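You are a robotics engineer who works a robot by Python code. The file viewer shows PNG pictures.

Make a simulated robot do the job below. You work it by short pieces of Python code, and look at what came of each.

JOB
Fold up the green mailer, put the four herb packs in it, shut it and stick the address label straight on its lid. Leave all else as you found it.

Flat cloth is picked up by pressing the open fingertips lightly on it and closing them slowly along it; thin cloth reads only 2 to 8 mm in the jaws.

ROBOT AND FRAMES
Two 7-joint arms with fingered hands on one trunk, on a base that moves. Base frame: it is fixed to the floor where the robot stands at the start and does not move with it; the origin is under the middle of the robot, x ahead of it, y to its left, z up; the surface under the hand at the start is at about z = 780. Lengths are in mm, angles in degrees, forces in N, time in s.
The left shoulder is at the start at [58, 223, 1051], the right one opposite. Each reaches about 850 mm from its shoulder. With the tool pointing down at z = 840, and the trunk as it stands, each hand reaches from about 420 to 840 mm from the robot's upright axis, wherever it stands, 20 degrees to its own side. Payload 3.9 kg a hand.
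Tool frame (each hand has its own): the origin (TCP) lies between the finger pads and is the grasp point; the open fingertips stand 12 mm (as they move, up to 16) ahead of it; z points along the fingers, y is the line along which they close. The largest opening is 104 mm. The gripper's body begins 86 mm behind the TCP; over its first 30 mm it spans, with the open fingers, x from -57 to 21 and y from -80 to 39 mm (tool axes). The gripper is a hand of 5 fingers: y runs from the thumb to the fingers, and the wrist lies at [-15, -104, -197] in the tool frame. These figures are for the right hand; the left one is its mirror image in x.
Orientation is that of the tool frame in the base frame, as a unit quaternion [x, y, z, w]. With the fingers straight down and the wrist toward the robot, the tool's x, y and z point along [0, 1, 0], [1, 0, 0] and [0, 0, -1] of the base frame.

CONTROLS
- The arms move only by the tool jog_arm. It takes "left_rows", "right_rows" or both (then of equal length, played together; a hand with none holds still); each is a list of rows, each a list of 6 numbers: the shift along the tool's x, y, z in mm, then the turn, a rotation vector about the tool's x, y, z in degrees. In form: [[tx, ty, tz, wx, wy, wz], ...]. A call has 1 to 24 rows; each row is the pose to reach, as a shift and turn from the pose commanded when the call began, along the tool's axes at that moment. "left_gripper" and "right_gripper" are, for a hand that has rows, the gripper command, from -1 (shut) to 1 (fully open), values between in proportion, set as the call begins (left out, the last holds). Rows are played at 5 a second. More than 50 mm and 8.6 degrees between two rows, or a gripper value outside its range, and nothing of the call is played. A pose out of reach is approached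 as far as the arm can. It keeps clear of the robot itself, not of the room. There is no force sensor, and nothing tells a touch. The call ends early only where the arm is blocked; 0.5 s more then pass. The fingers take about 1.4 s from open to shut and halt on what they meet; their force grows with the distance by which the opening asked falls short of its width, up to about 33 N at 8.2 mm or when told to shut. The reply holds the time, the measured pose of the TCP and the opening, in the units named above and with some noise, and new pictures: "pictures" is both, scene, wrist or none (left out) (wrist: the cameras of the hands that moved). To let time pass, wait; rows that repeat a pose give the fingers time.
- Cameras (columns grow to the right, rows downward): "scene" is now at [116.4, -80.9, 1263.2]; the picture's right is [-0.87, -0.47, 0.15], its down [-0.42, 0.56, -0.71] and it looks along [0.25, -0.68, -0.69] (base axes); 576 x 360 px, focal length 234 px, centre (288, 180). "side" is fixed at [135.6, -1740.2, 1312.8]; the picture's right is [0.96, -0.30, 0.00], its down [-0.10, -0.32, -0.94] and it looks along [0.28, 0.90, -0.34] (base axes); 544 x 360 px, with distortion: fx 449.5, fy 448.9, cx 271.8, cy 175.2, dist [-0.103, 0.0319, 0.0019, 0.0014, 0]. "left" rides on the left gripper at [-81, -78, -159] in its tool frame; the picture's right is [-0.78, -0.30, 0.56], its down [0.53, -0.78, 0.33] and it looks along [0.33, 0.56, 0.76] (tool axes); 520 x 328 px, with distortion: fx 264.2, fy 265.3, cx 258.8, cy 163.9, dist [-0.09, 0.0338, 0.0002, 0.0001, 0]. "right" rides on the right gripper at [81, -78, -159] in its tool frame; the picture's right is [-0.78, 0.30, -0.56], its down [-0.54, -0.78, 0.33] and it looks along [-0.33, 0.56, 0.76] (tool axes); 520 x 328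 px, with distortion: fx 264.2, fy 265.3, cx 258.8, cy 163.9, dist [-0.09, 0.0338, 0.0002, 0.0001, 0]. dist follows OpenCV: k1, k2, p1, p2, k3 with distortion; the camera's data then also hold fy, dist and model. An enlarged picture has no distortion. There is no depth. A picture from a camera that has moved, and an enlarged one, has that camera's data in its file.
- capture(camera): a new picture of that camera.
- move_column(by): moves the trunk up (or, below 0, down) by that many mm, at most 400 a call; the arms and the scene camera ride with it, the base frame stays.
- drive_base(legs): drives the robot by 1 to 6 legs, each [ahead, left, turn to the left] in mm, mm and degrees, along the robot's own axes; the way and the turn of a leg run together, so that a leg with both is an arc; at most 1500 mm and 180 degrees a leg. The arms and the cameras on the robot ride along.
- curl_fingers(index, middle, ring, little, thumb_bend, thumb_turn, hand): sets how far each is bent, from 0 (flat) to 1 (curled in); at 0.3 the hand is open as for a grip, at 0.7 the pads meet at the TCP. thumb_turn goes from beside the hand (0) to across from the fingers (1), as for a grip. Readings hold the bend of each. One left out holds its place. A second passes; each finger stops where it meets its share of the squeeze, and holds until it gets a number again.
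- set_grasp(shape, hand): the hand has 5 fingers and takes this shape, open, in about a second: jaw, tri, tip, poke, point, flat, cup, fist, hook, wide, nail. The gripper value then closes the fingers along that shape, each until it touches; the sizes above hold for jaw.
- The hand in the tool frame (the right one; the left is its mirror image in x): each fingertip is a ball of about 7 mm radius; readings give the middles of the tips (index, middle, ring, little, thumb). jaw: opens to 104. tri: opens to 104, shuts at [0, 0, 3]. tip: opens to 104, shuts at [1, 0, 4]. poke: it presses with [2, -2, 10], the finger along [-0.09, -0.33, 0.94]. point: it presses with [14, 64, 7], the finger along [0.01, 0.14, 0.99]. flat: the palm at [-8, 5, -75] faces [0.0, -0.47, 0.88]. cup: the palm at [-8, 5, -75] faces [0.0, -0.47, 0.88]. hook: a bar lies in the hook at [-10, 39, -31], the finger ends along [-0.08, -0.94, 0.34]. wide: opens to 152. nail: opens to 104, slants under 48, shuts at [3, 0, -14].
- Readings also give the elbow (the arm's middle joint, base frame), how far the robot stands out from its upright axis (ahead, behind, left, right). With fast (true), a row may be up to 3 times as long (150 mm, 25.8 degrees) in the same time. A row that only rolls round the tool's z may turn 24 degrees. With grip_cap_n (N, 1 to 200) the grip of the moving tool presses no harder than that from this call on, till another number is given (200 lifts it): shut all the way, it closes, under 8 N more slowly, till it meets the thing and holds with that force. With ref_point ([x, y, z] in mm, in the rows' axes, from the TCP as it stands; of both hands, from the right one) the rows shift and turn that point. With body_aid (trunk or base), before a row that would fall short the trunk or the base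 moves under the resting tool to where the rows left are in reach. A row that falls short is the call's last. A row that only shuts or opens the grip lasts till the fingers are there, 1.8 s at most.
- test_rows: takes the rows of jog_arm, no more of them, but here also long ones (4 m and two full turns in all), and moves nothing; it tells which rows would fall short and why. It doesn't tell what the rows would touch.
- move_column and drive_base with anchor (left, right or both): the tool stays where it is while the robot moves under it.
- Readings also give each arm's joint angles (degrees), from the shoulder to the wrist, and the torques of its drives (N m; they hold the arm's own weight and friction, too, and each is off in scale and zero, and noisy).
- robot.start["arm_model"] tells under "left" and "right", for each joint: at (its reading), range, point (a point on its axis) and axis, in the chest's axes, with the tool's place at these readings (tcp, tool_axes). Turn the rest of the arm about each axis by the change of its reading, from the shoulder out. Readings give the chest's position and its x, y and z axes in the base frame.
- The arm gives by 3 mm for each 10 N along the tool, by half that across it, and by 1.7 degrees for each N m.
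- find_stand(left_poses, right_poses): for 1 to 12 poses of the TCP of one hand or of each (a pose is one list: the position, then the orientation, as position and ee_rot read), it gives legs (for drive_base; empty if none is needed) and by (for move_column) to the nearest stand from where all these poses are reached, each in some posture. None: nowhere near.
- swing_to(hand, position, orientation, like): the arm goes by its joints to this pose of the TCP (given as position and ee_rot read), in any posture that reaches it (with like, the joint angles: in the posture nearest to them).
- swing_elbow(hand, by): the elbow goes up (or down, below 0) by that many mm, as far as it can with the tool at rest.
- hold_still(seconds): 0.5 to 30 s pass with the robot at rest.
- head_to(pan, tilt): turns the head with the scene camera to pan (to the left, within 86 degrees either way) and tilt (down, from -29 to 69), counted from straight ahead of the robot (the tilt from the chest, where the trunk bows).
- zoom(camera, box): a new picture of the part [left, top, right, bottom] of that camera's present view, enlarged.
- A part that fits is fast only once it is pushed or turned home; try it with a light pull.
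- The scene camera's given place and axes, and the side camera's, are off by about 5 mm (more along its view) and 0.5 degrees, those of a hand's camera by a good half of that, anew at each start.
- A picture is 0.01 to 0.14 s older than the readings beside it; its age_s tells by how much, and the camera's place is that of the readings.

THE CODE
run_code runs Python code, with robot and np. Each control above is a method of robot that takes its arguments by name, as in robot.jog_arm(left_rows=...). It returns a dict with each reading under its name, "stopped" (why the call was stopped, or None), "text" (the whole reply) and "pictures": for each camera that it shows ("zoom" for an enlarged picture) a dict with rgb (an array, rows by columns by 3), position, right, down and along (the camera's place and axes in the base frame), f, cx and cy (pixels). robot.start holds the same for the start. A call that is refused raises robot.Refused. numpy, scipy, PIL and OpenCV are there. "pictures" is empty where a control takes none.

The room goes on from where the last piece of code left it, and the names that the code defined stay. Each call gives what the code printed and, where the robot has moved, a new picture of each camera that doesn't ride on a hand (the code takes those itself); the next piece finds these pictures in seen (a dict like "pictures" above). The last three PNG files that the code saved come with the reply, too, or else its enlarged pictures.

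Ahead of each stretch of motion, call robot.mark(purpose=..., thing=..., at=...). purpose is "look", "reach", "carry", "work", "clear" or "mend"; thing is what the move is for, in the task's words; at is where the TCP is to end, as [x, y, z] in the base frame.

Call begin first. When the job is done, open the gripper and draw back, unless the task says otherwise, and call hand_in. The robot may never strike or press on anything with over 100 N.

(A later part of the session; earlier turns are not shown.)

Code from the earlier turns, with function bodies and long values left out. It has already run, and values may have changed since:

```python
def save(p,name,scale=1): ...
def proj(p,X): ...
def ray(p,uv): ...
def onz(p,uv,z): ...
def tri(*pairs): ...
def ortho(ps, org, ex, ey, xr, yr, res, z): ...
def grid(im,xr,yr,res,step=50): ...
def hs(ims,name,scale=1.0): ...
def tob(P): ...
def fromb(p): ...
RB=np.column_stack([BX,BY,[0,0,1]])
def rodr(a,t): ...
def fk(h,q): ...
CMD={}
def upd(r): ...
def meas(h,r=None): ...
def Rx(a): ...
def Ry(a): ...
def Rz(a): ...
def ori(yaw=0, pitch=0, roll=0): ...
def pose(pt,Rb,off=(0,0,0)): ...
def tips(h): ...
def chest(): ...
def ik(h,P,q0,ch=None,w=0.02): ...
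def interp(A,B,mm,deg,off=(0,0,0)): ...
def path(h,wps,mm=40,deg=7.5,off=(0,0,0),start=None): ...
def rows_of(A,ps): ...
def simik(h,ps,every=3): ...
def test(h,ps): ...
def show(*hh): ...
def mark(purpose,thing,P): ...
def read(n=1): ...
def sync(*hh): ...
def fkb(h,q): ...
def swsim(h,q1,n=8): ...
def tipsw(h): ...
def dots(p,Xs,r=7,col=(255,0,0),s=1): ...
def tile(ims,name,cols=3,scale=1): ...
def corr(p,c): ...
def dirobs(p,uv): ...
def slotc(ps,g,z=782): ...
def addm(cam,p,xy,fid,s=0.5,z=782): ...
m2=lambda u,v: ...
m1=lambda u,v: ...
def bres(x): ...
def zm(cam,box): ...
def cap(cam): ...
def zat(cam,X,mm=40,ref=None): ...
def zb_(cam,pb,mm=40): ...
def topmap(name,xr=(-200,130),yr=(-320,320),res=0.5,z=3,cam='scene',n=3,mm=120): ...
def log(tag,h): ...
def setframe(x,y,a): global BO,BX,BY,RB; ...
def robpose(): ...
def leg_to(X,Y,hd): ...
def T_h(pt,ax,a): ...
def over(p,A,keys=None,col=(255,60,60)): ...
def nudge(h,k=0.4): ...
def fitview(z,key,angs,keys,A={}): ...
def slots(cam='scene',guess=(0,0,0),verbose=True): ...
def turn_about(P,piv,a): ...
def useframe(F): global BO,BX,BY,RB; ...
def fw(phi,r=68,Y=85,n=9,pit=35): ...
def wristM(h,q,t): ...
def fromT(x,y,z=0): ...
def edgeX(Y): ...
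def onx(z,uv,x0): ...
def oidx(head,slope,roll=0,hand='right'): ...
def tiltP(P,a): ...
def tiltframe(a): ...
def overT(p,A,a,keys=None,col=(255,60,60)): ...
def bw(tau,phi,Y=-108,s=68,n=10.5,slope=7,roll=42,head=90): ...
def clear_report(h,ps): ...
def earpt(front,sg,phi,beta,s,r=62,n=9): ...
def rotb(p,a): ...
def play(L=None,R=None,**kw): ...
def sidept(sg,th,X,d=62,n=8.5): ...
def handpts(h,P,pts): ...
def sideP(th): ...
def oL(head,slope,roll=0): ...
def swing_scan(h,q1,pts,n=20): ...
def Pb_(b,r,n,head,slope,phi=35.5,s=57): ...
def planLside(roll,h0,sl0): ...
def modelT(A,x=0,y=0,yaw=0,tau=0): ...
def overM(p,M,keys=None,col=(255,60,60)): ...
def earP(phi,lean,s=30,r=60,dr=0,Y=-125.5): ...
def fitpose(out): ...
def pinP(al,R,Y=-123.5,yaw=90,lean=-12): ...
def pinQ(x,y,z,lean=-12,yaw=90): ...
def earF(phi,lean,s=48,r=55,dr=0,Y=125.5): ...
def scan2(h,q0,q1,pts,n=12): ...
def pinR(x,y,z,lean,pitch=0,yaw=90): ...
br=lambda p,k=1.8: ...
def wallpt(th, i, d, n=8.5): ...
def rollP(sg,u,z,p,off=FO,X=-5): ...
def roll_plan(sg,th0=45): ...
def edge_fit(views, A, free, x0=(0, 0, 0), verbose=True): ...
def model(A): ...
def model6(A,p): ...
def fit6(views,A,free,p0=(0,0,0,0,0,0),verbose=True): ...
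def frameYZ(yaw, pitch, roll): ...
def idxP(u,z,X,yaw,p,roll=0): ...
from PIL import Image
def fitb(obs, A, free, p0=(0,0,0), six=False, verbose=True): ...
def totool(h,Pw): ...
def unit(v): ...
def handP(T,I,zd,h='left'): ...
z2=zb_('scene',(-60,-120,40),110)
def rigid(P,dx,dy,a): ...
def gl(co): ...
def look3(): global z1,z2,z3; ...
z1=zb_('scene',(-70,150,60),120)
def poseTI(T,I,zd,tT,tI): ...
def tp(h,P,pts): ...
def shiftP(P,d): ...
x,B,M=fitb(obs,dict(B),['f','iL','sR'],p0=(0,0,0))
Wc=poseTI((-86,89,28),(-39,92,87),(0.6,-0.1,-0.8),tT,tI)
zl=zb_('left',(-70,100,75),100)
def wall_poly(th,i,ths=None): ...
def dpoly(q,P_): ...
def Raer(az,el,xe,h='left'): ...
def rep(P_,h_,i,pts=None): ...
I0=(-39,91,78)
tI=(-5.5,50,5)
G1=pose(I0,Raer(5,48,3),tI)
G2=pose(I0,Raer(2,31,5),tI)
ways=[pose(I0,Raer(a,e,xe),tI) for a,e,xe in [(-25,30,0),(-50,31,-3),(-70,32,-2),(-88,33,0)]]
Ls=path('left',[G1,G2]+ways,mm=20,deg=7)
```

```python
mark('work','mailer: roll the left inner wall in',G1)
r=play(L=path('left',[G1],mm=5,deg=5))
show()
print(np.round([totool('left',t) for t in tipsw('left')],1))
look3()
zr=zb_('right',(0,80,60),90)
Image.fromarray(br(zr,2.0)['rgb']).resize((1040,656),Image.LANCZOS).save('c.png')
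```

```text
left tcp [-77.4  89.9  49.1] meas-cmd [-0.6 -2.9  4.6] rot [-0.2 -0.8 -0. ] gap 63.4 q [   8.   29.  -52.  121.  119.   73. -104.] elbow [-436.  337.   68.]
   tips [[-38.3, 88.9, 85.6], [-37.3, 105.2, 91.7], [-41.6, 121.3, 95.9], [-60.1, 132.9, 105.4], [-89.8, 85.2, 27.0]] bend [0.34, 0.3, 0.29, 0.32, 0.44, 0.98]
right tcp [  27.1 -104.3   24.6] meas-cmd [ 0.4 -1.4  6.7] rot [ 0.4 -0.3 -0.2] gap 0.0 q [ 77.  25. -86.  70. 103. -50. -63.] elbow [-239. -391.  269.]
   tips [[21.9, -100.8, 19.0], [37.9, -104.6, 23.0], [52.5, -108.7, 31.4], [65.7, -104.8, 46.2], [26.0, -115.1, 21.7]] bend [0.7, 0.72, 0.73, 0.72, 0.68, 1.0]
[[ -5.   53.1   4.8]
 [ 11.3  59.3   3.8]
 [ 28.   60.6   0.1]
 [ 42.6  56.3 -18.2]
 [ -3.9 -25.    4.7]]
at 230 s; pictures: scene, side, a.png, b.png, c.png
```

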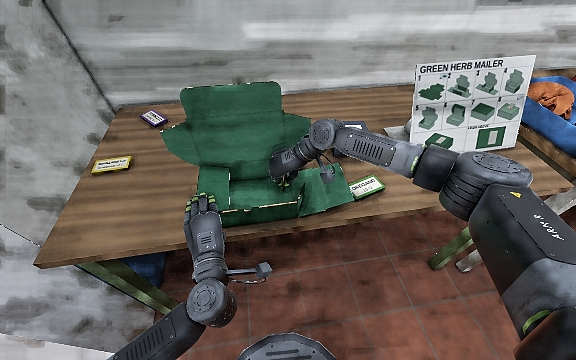

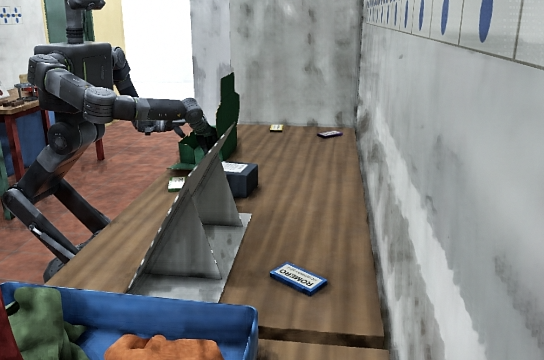

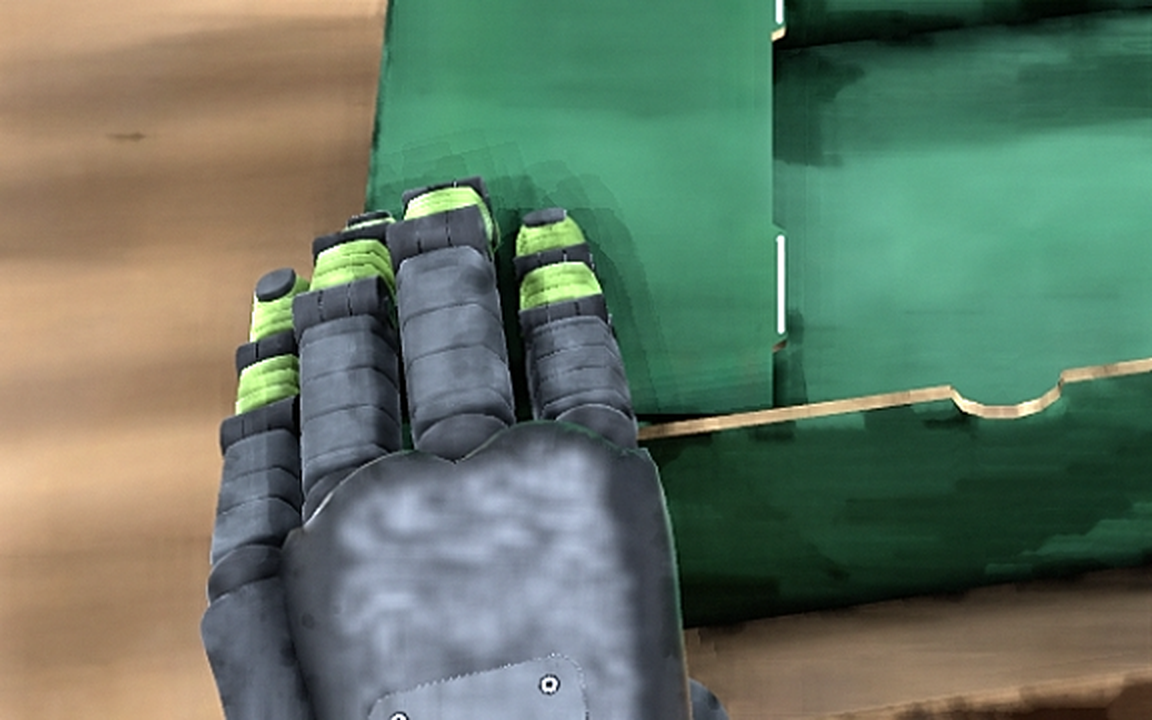

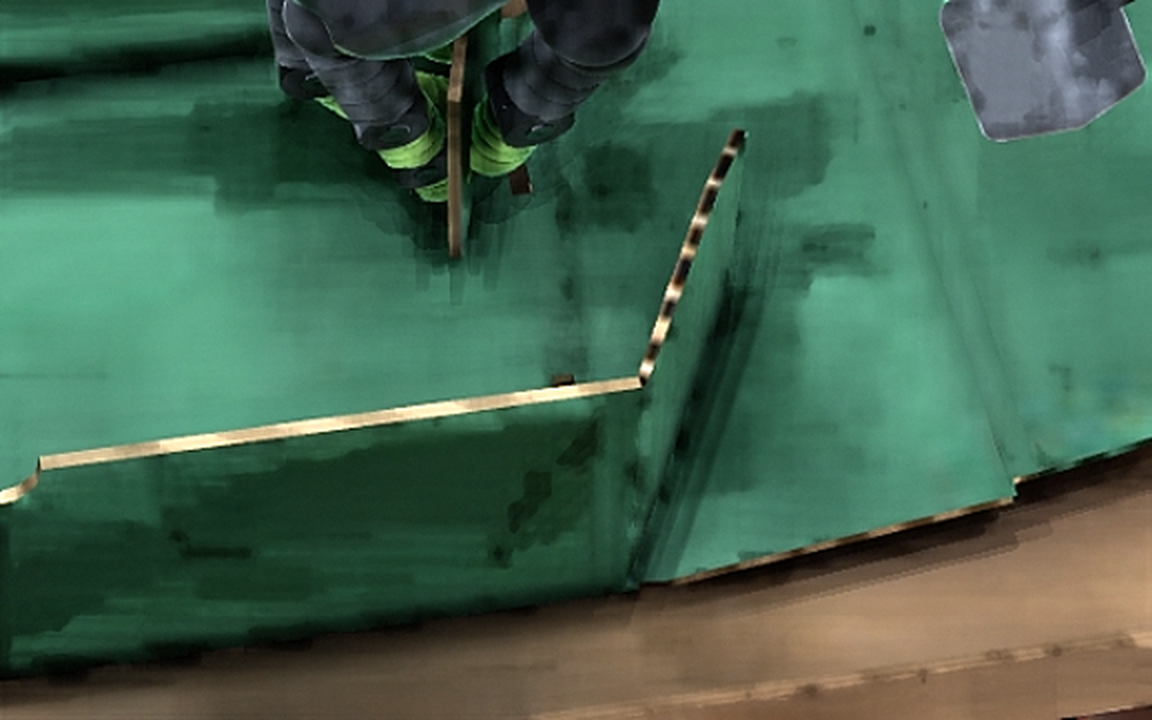

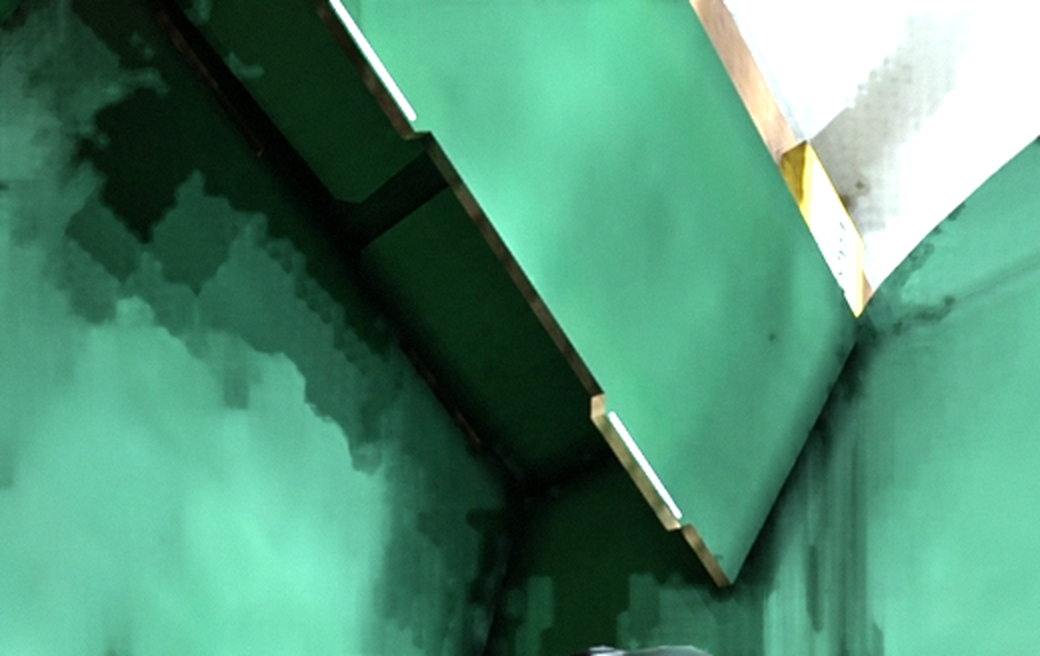

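```python
I0=(-38,90,78); tI=(-5.2,51,5)
G2=pose(I0,Raer(0,31,5),tI)
mark('work','mailer: roll the left inner wall in',G2)
r=play(L=path('left',[G2],mm=15,deg=6))
show()
upd(robot.curl_fingers(middle=0.14,ring=0.14,little=0.14,thumb_bend=0.33,hand='left'))
show()
print(np.round([totool('left',t) for t in tipsw('left')],1))
look3()
zr=zb_('right',(0,80,60),90)
Image.fromarray(br(zr,2.0)['rgb']).resize((1040,656),Image.LANCZOS).save('c.png')
```

```text
left tcp [-86.   92.3  59.4] meas-cmd [-1.5 -2.3  3. ] rot [-0.2 -0.8  0.3] gap 62.2 q [  13.   30.  -46.  131.  147.   80. -124.] elbow [-408.  344.   77.]
   tips [[-39.2, 88.2, 82.9], [-34.3, 104.3, 88.4], [-36.1, 120.6, 93.6], [-50.2, 133.2, 108.0], [-104.6, 88.8, 41.9]] bend [0.34, 0.3, 0.29, 0.32, 0.44, 0.98]
right tcp [  27.1 -104.1   24.6] meas-cmd [ 0.4 -1.2  6.7] rot [ 0.4 -0.3 -0.2] gap 0.0 q [ 77.  25. -86.  70. 103. -50. -63.] elbow [-239. -391.  269.]
   tips [[21.9, -100.6, 19.0], [37.9, -104.4, 23.0], [52.5, -108.5, 31.4], [65.7, -104.6, 46.2], [26.0, -114.9, 21.7]] bend [0.7, 0.72, 0.73, 0.72, 0.68, 1.0]
left tcp [-84.4  93.8  59. ] meas-cmd [ 0.2 -0.8  2.6] rot [-0.2 -0.5  0.2] gap 93.0 q [  13.   30.  -46.  131.  147.   80. -124.] elbow [-408.  344.   77.]
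   tips [[-37.4, 89.7, 82.3], [-18.2, 104.6, 102.1], [-22.9, 122.9, 110.7], [-46.2, 138.0, 114.9], [-131.0, 93.7, 27.7]] bend [0.34, 0.18, 0.15, 0.23, 0.33, 0.98]
right tcp [  27.2 -104.1   24.6] meas-cmd [ 0.5 -1.2  6.7] rot [ 0.4 -0.3 -0.2] gap 0.0 q [ 77.  25. -86.  70. 103. -50. -63.] elbow [-239. -391.  269.]
   tips [[22.0, -100.5, 19.0], [38.0, -104.3, 23.0], [52.6, -108.5, 31.4], [65.8, -104.5, 46.2], [26.1, -114.8, 21.7]] bend [0.7, 0.72, 0.73, 0.72, 0.68, 1.0]
[[ -4.9  52.2   4.2]
 [ 10.5  79.   -1.1]
 [ 29.7  79.6  -9. ]
 [ 46.4  62.  -23.1]
 [ -0.1 -56.1   2.3]]
at 232 s; pictures: scene, side, a.png, b.png, c.png
```

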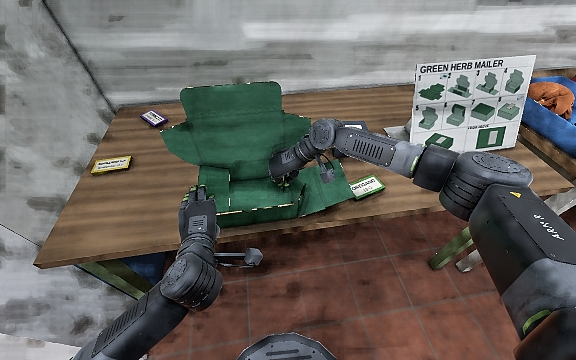

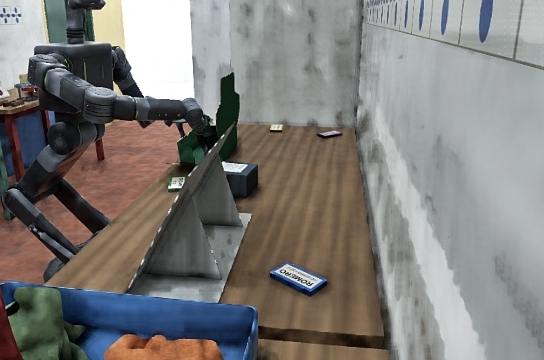

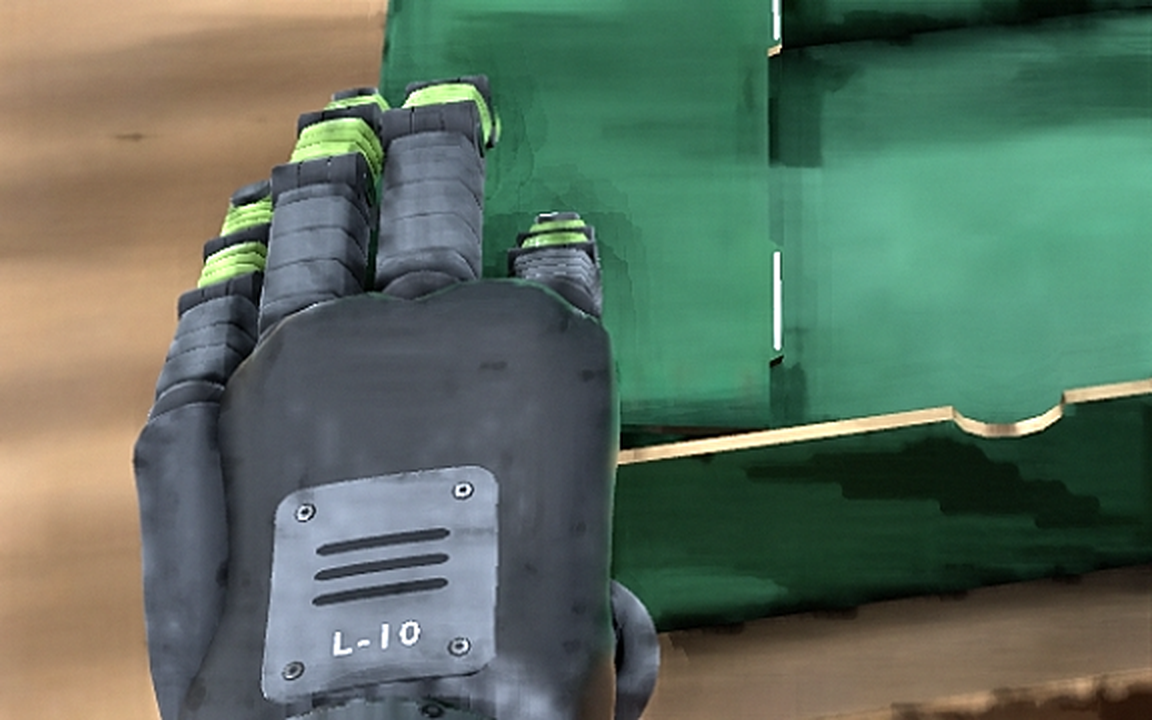

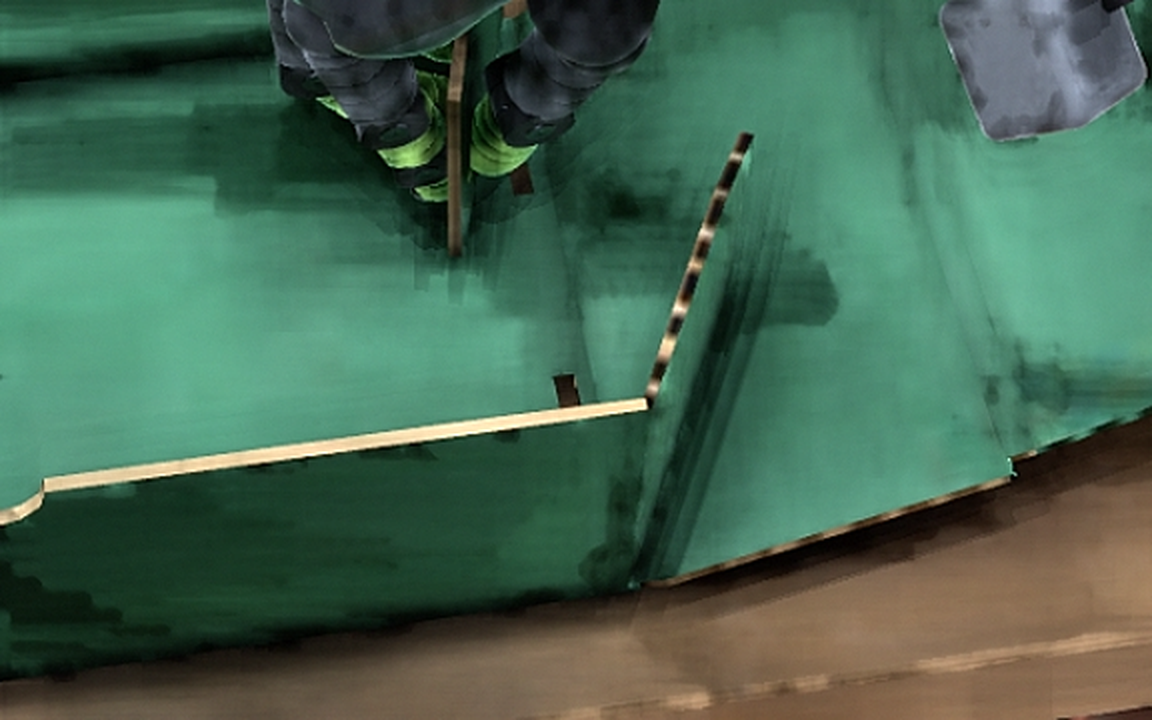

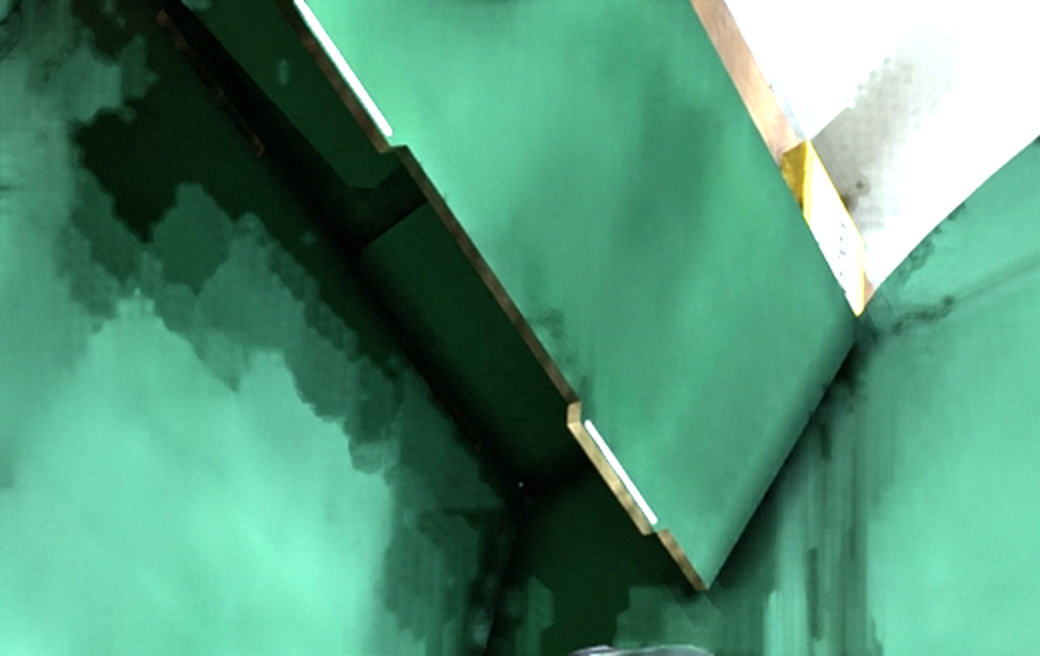

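```python
I0=(-37,90,77); tI=(-5,51.5,4.5)
ways=[pose(I0,Raer(a,e,xe),tI) for a,e,xe in [(-25,31,-2),(-50,32,-4),(-70,33,-3),(-89,33,0)]]
for P_ in ways: print(tp('left',P_,[(11,79,-1),(30,80,-9),(0,-56,2),(15,-104,-197),(-81,-78,-159)]))
Ls=path('left',ways,mm=20,deg=6)
print(len(Ls))
mark('work','mailer: roll the left inner wall in',ways[-1])
r=play(L=Ls)
show()
print(np.round([totool('left',t) for t in tipsw('left')],1))
look3()
zr=zb_('right',(0,80,60),90)
Image.fromarray(br(zr,2.0)['rgb']).resize((1040,656),Image.LANCZOS).save('c.png')
```

```text
[[-11.0, 96.0, 95.0], [-5.0, 114.0, 102.0], [-119.0, 134.0, 24.0], [-239.0, 216.0, 169.0], [-245.0, 110.0, 153.0]]
[[-11.0, 84.0, 95.0], [3.0, 99.0, 101.0], [-92.0, 164.0, 22.0], [-162.0, 295.0, 164.0], [-213.0, 203.0, 152.0]]
[[-15.0, 76.0, 96.0], [3.0, 86.0, 102.0], [-63.0, 178.0, 20.0], [-88.0, 326.0, 160.0], [-167.0, 256.0, 147.0]]
[[-21.0, 70.0, 97.0], [-2.0, 74.0, 104.0], [-34.0, 182.0, 21.0], [-21.0, 330.0, 161.0], [-116.0, 286.0, 144.0]]
18
left tcp [-32.5 134.6  51. ] meas-cmd [ 0.3 -1.1 -1.7] rot [-0.3  0.1 -0.2] gap 91.7 q [ 52.  53. -61.  76. 141. -63. -93.] elbow [-299.  433.  228.]
   tips [[-38.7, 88.8, 74.5], [-21.0, 66.7, 101.4], [-1.2, 72.7, 104.5], [16.3, 92.8, 110.8], [-33.3, 180.3, 18.3]] bend [0.35, 0.15, 0.15, 0.15, 0.33, 0.98]
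right tcp [  28.4 -103.    25.9] meas-cmd [ 1.6 -0.1  8. ] rot [ 0.4 -0.2 -0.2] gap 0.0 q [ 77.  25. -86.  70. 103. -50. -63.] elbow [-240. -391.  271.]
   tips [[23.1, -99.4, 20.3], [40.4, -103.7, 24.1], [53.0, -106.5, 33.5], [67.0, -103.5, 47.4], [27.3, -113.7, 23.0]] bend [0.7, 0.72, 0.73, 0.72, 0.68, 1.0]
[[ -6.9  51.1   5.5]
 [ 10.4  84.6  -4.7]
 [ 30.3  81.5 -10.5]
 [ 48.   68.4 -26.7]
 [ -0.1 -56.1   2.3]]
at 236 s; pictures: scene, side, a.png, b.png, c.png
```

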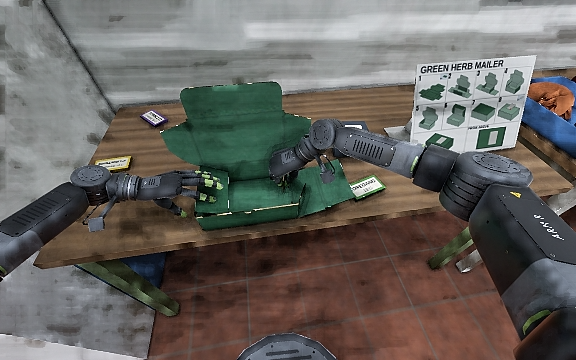

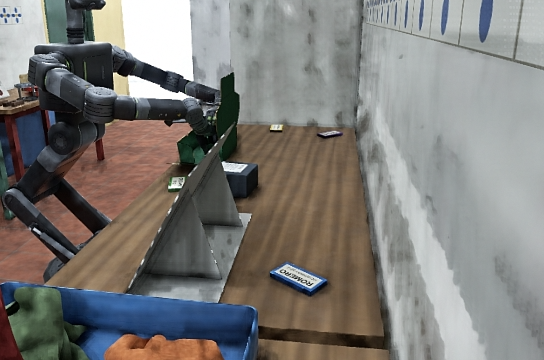

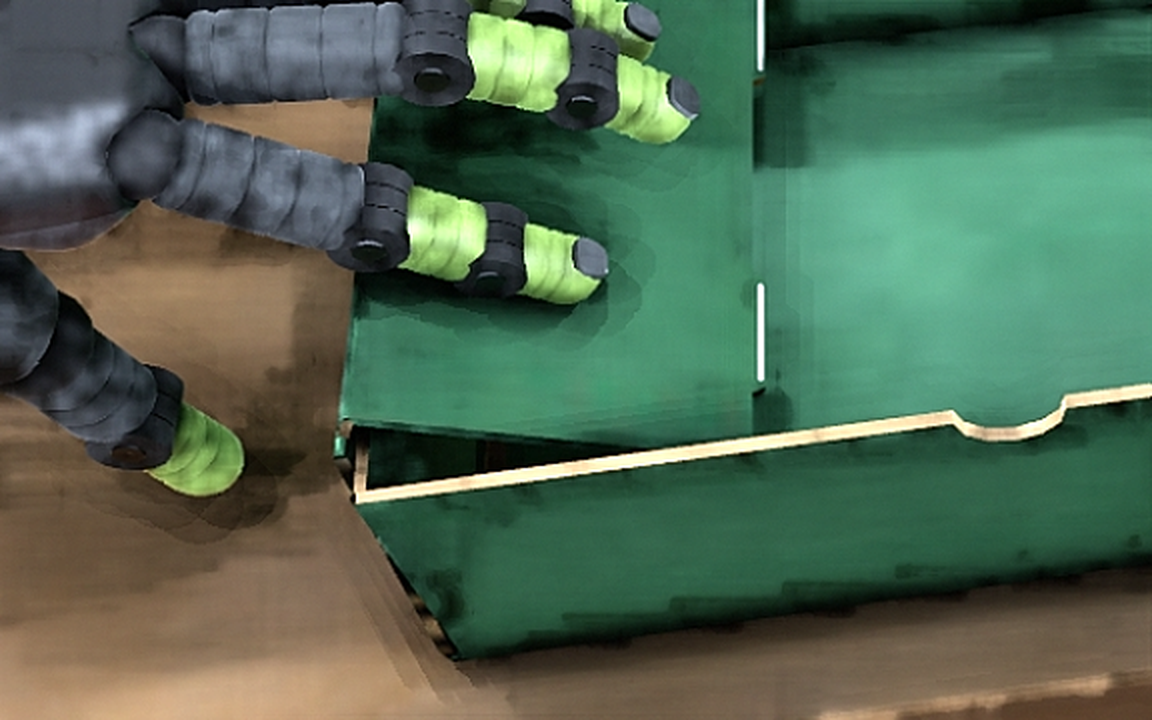

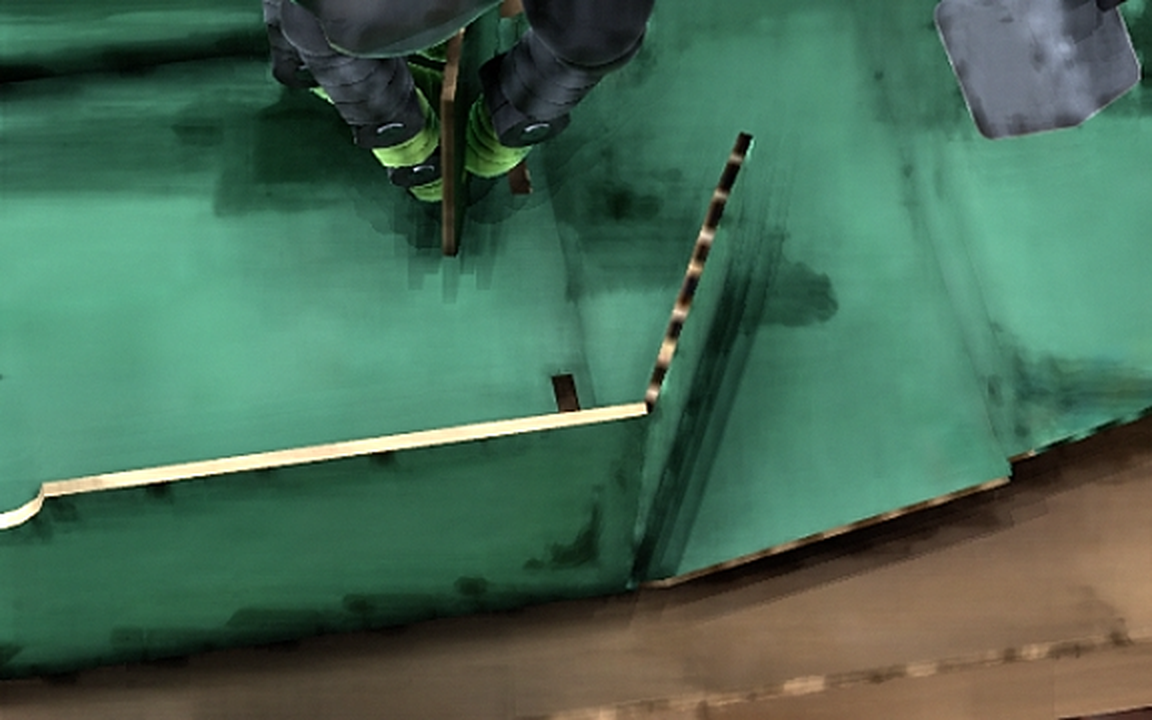

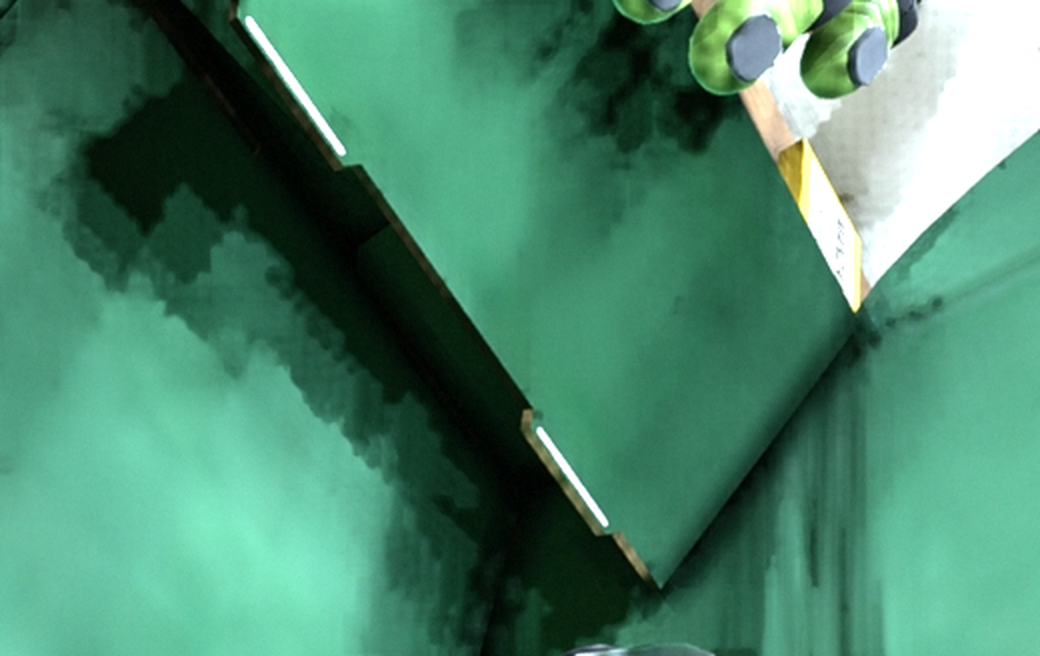

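```python
obs=[(z2,'slot',8,(521,193)),(z2,'slot',9,(563,375)),(z2,'f',1,(648,408)),(z2,'sR',3,(1009,480)),(z2,'sR',0,(634,587)),
     (z1,'f',2,(360,498)),(z1,'sL',3,(340,455)),(z1,'f',3,(456,658)),(zr,'iL',2,(660,587)),(zr,'iL',4,(603,533)),(zr,'iL',5,(527,423))]
x,B,M=fitb(obs,dict(B,iL=120),['f','iL','sL','sR'],p0=(0,0,0))
setframe(*x[:3])
mark('work','mailer: roll the left inner wall in',CMD['left'])
upd(robot.curl_fingers(middle=0.33,ring=0.33,little=0.33,thumb_bend=0.68,hand='left'))
show()
tl=np.array([totool('left',t) for t in tipsw('left')]); print(np.round(tl,1))
tT=tl[4]
X0=tp('left',CMD['left'],[tT])[0][0]
ways=[pose((X0,135.5,46),Raer(-90,e,0),tT) for e in (26,8)]
for P_ in ways: print(tp('left',P_,list(tl)+[(15,-104,-197),(-81,-78,-159)]))
Ls=path('left',ways,mm=10,deg=5); print(len(Ls)); simik('left',Ls,2)
```

```text
pose [-0.5  0.3  0. ] {'f': np.float64(82.9), 'iL': np.float64(117.2), 'sL': np.float64(88.8), 'sR': np.float64(15.6)}
res [[-0.5, -0.3], [-0.5, 0.4], [0.1, -0.7], [0.1, -0.0], [0.7, 0.6], [-1.6, 0.5], [-1.7, 1.8], [2.3, 0.4], [-0.1, 1.7], [-0.2, -0.2], [0.8, 2.1]]
left tcp [-32.4 133.5  53.1] meas-cmd [-0.1 -2.   0.4] rot [-0.3  0.2 -0.2] gap 58.8 q [ 52.  53. -61.  77. 141. -63. -92.] elbow [-296.  436.  227.]
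   tips [[-37.4, 89.2, 75.3], [-20.7, 78.9, 82.9], [-3.6, 81.9, 87.1], [11.6, 98.6, 98.2], [-35.6, 150.5, 33.4]] bend [0.35, 0.28, 0.28, 0.33, 0.69, 0.98]
right tcp [  28.6 -103.5   25.8] meas-cmd [ 1.4 -0.3  7.9] rot [ 0.5 -0.1 -0.2] gap 0.0 q [ 77.  25. -86.  70. 103. -50. -63.] elbow [-239. -390.  270.]
   tips [[23.3, -100.0, 20.2], [41.0, -104.7, 24.3], [53.2, -107.1, 33.4], [67.2, -104.0, 47.3], [27.5, -114.3, 22.8]] bend [0.7, 0.72, 0.73, 0.72, 0.68, 1.0]
[[ -5.7  49.1   5.7]
 [ 10.8  62.1   5.1]
 [ 27.9  62.2   0. ]
 [ 43.3  54.5 -18.4]
 [ -2.9 -25.1   7.1]]
[[-38.0, 69.0, 80.0], [-21.0, 58.0, 86.0], [-4.0, 60.0, 91.0], [11.0, 75.0, 104.0], [-35.0, 135.0, 46.0], [-17.0, 296.0, 195.0], [-113.0, 256.0, 172.0]]
[[-38.0, 62.0, 58.0], [-21.0, 49.0, 60.0], [-4.0, 50.0, 65.0], [11.0, 60.0, 82.0], [-35.0, 135.0, 46.0], [-17.0, 242.0, 237.0], [-113.0, 211.0, 203.0]]
7
0 [ 54.  53. -62.  79. 138. -61. -89.] 0.0 elbow [-293.  436.  230.] wrist [-19. 319. 173.]
2 [ 58.  53. -65.  82. 133. -59. -82.] 0.0 elbow [-283.  433.  241.] wrist [-17. 296. 195.]
4 [ 63.  52. -70.  85. 123. -58. -72.] 0.0 elbow [-272.  430.  256.] wrist [-17. 271. 218.]
6 [ 69.  51. -75.  88. 114. -59. -62.] 0.0 elbow [-258.  423.  270.] wrist [-17. 242. 237.]
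at 237 s; pictures: scene, side
```

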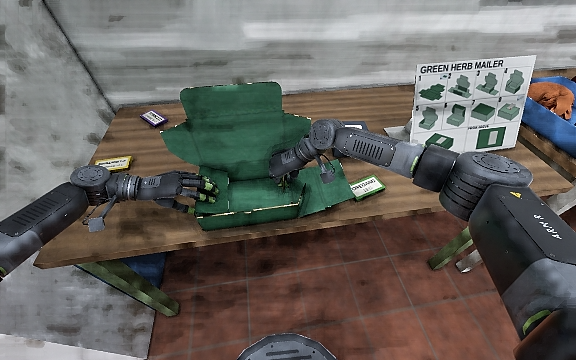

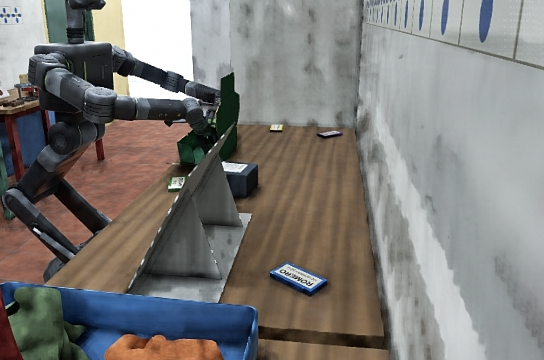

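```python
upd(robot.hold_still(seconds=0.6))
show()
tl=np.array([totool('left',t) for t in tipsw('left')]); print(np.round(tl,1))
```

```text
left tcp [-32.3 133.6  53.1] meas-cmd [-0.1 -1.8  0.4] rot [-0.3  0.2 -0.2] gap 51.3 q [ 52.  53. -61.  77. 141. -63. -92.] elbow [-296.  436.  227.]
   tips [[-37.3, 89.4, 75.3], [-20.6, 82.3, 81.4], [-2.9, 83.9, 85.9], [9.9, 99.2, 94.0], [-36.9, 144.9, 38.9]] bend [0.35, 0.3, 0.3, 0.37, 0.7, 0.98]
right tcp [  28.6 -103.5   25.8] meas-cmd [ 1.4 -0.3  7.9] rot [ 0.4 -0.2 -0.2] gap 0.0 q [ 77.  25. -86.  70. 103. -50. -63.] elbow [-239. -390.  270.]
   tips [[23.3, -100.0, 20.2], [41.0, -104.7, 24.3], [53.2, -107.0, 33.4], [67.2, -104.0, 47.3], [27.5, -114.3, 22.9]] bend [0.7, 0.72, 0.73, 0.72, 0.68, 1.0]
[[ -5.7  49.1   5.7]
 [ 10.9  58.6   4.6]
 [ 28.6  59.9  -0. ]
 [ 41.6  51.8 -15.1]
 [ -4.4 -17.3   5.7]]
at 238 s; pictures: scene, side
```

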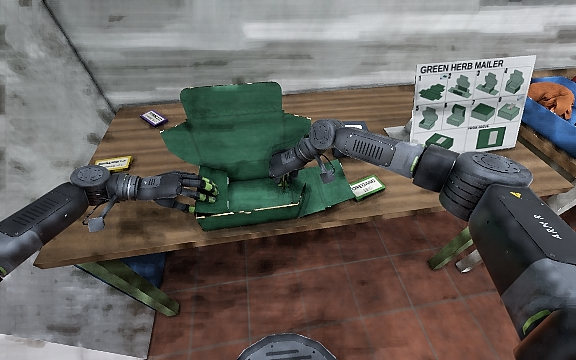

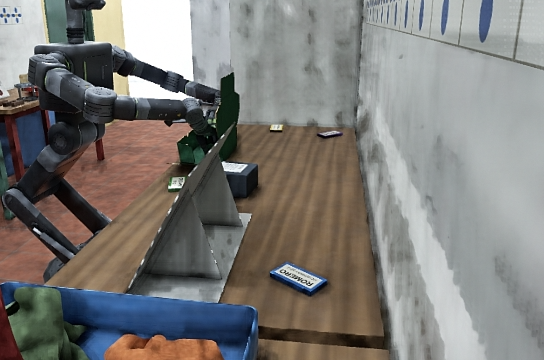

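```python
tT=np.array([-4,-16,5.5])
ways=[pose((-36,136,45),Raer(-90,e,0),tT) for e in (27,8)]
Ls=path('left',ways,mm=10,deg=5)
mark('work','mailer: roll the left inner wall in',ways[-1])
r=play(L=Ls)
show()
print(np.round([totool('left',t) for t in tipsw('left')],1))
look3()
zr=zb_('right',(0,80,40),90)
Image.fromarray(br(zr,2.0)['rgb']).resize((1040,656),Image.LANCZOS).save('c.png')
```

```text
left tcp [-32.2 123.1  52. ] meas-cmd [-0.2  2.2 -0.7] rot [-0.   0.3  0.3] gap 49.7 q [ 69.  52. -76.  87. 115. -59. -64.] elbow [-262.  426.  270.]
   tips [[-38.1, 72.7, 54.3], [-20.7, 68.0, 55.6], [-3.3, 68.4, 59.7], [9.9, 74.7, 74.9], [-35.3, 136.5, 46.4]] bend [0.35, 0.33, 0.33, 0.38, 0.69, 1.0]
right tcp [  28.6 -103.4   25.9] meas-cmd [ 1.4 -0.2  8. ] rot [ 0.1 -0.2 -0.5] gap 0.0 q [ 77.  25. -87.  71. 102. -50. -62.] elbow [-236. -390.  272.]
   tips [[23.4, -99.8, 20.3], [41.0, -104.7, 24.4], [53.2, -107.0, 33.6], [67.2, -103.9, 47.5], [27.5, -114.1, 23.0]] bend [0.7, 0.72, 0.73, 0.72, 0.68, 1.0]
[[ -6.2  50.2   4.8]
 [ 11.1  55.2   4.1]
 [ 28.5  55.5  -0.1]
 [ 41.7  51.4 -16.1]
 [ -3.  -14.    3.7]]
at 240 s; pictures: scene, side, a.png, b.png, c.png
```

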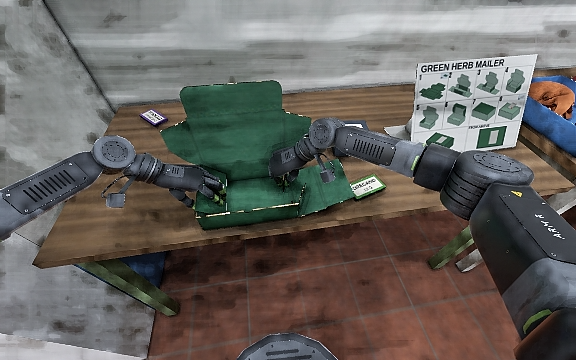

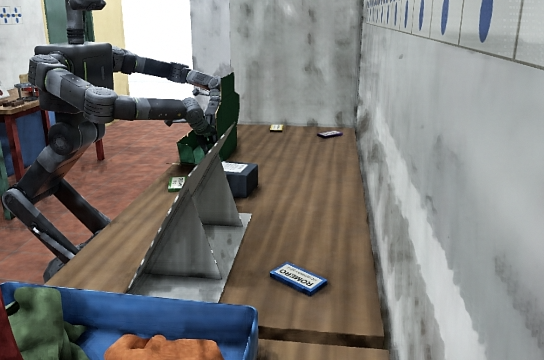

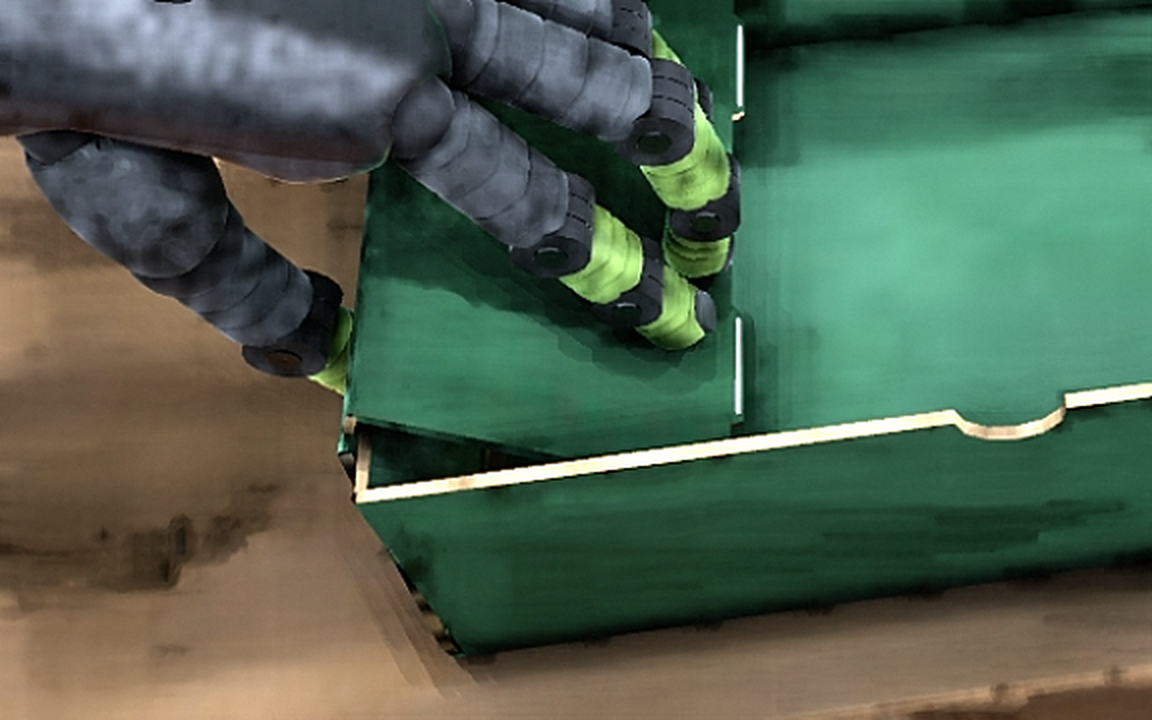

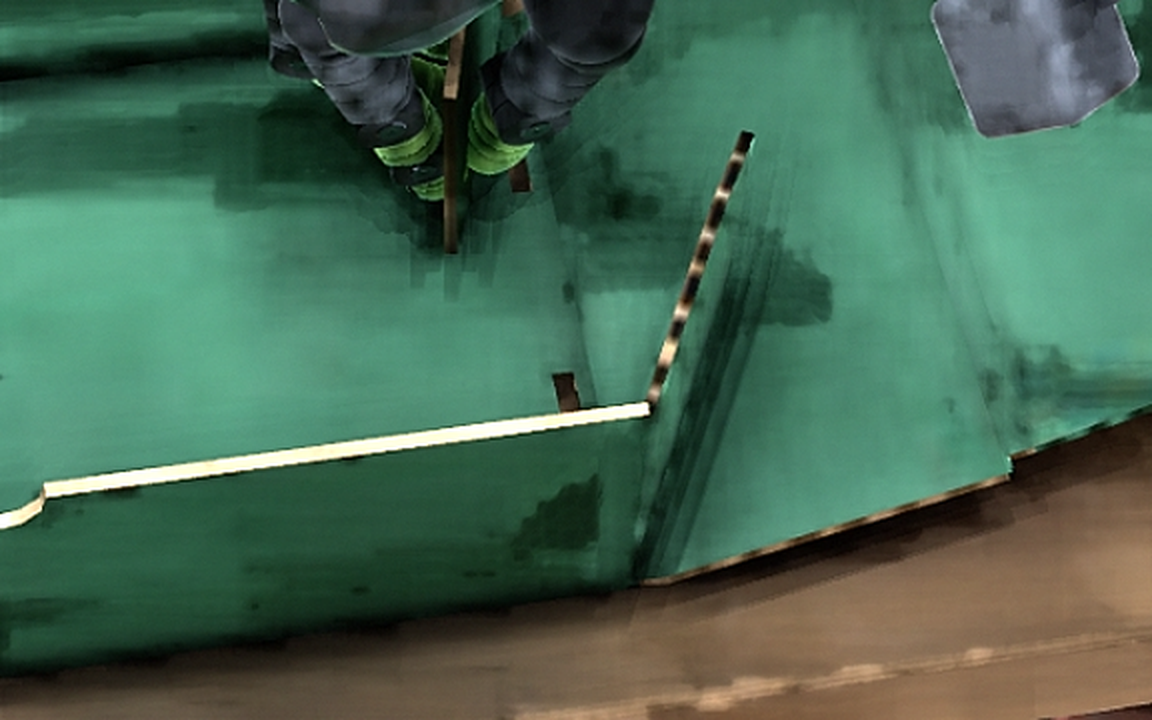

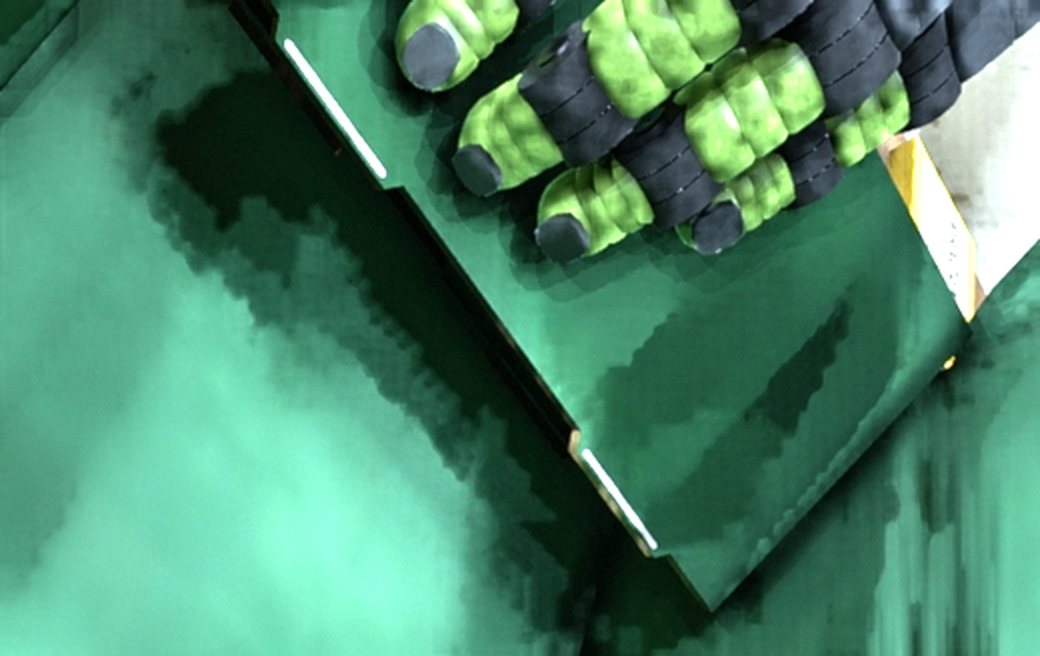

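```python
Wp=pose((-35,136,41),Raer(-90,1,0),(-2,-12,4))
print(np.round(tob(Wp[0]),1))
Ls=path('left',[Wp],mm=2.5,deg=1.6); print(len(Ls))
mark('work','mailer: press the left inner wall out against the ears',Wp)
r=play(L=Ls+[Wp]*2,lg=-1,grip_cap_n=18)
show()
print(np.round([totool('left',t) for t in tipsw('left')],1))
look3()
zr=zb_('right',(0,115,35),90)
Image.fromarray(br(zr,2.2)['rgb']).resize((1040,656),Image.LANCZOS).save('c.png')
print(r['text'][:600] if isinstance(r,dict) else r)
```

```text
[-33.  124.1  45.2]
5
left tcp [-32.8 127.5  44.5] meas-cmd [ 0.2  3.5 -0.7] rot [0.1 0.2 0.2] gap 51.9 q [ 72.  51. -79.  88. 108. -60. -58.] elbow [-253.  420.  279.]
   tips [[-38.8, 82.8, 39.4], [-22.6, 82.7, 40.9], [-5.1, 78.8, 45.3], [10.4, 79.0, 60.5], [-36.6, 133.2, 44.9]] bend [0.38, 0.41, 0.38, 0.39, 0.69, 1.0]
right tcp [  28.7 -103.2   25.9] meas-cmd [ 1.5 -0.1  8. ] rot [-0.  -0.3 -0.4] gap 0.0 q [ 77.  25. -87.  71. 102. -50. -62.] elbow [-236. -390.  272.]
   tips [[23.4, -99.7, 20.2], [39.6, -104.6, 24.7], [53.8, -107.5, 33.3], [67.3, -103.7, 47.5], [28.9, -113.6, 22.8]] bend [0.7, 0.71, 0.73, 0.72, 0.68, 1.0]
[[ -6.1  44.6   5.8]
 [ 10.1  44.8   4.2]
 [ 27.6  48.8  -0.2]
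 [ 43.1  48.9 -15.4]
 [ -3.7  -5.7  -0.5]]
time_s: 241.3
left_position: [430.4, 111.1, 825.3]
left_ee_rot: [0.977, -0.211, -0.003, 0.007]
left_finger_gap: 51.9
left_shape: jaw
left_bend: [0.38, 0.41, 0.38, 0.39, 0.69, 1.0]
left_fingertips: [[-6.1, 44.6, 5.8], [10.1, 44.8, 4.2], [27.6, 48.8, -0.2], [43.1, 48.9, -15.4], [-3.7, -5.7, -0.5]]
left_joint angles: [72.1, 50.6, -79.0, 88.4, 108.2, -60.4, -58.0]
left_joint torques: [15.15, -1.64, 7.92, 2.41, 1.18, 1.68, -0.15]
left_elbow: [351.2, 468.5, 1060.2]
right_position: [390.5, -124.4, 806.7]
right_ee_rot: [0.222, 0.969, -0.024, 0.104]
right_finger_gap: 0.0
right_shape: jaw
right_bend: [0
at 241 s; pictures: scene, side, a.png, b.png, c.png
```

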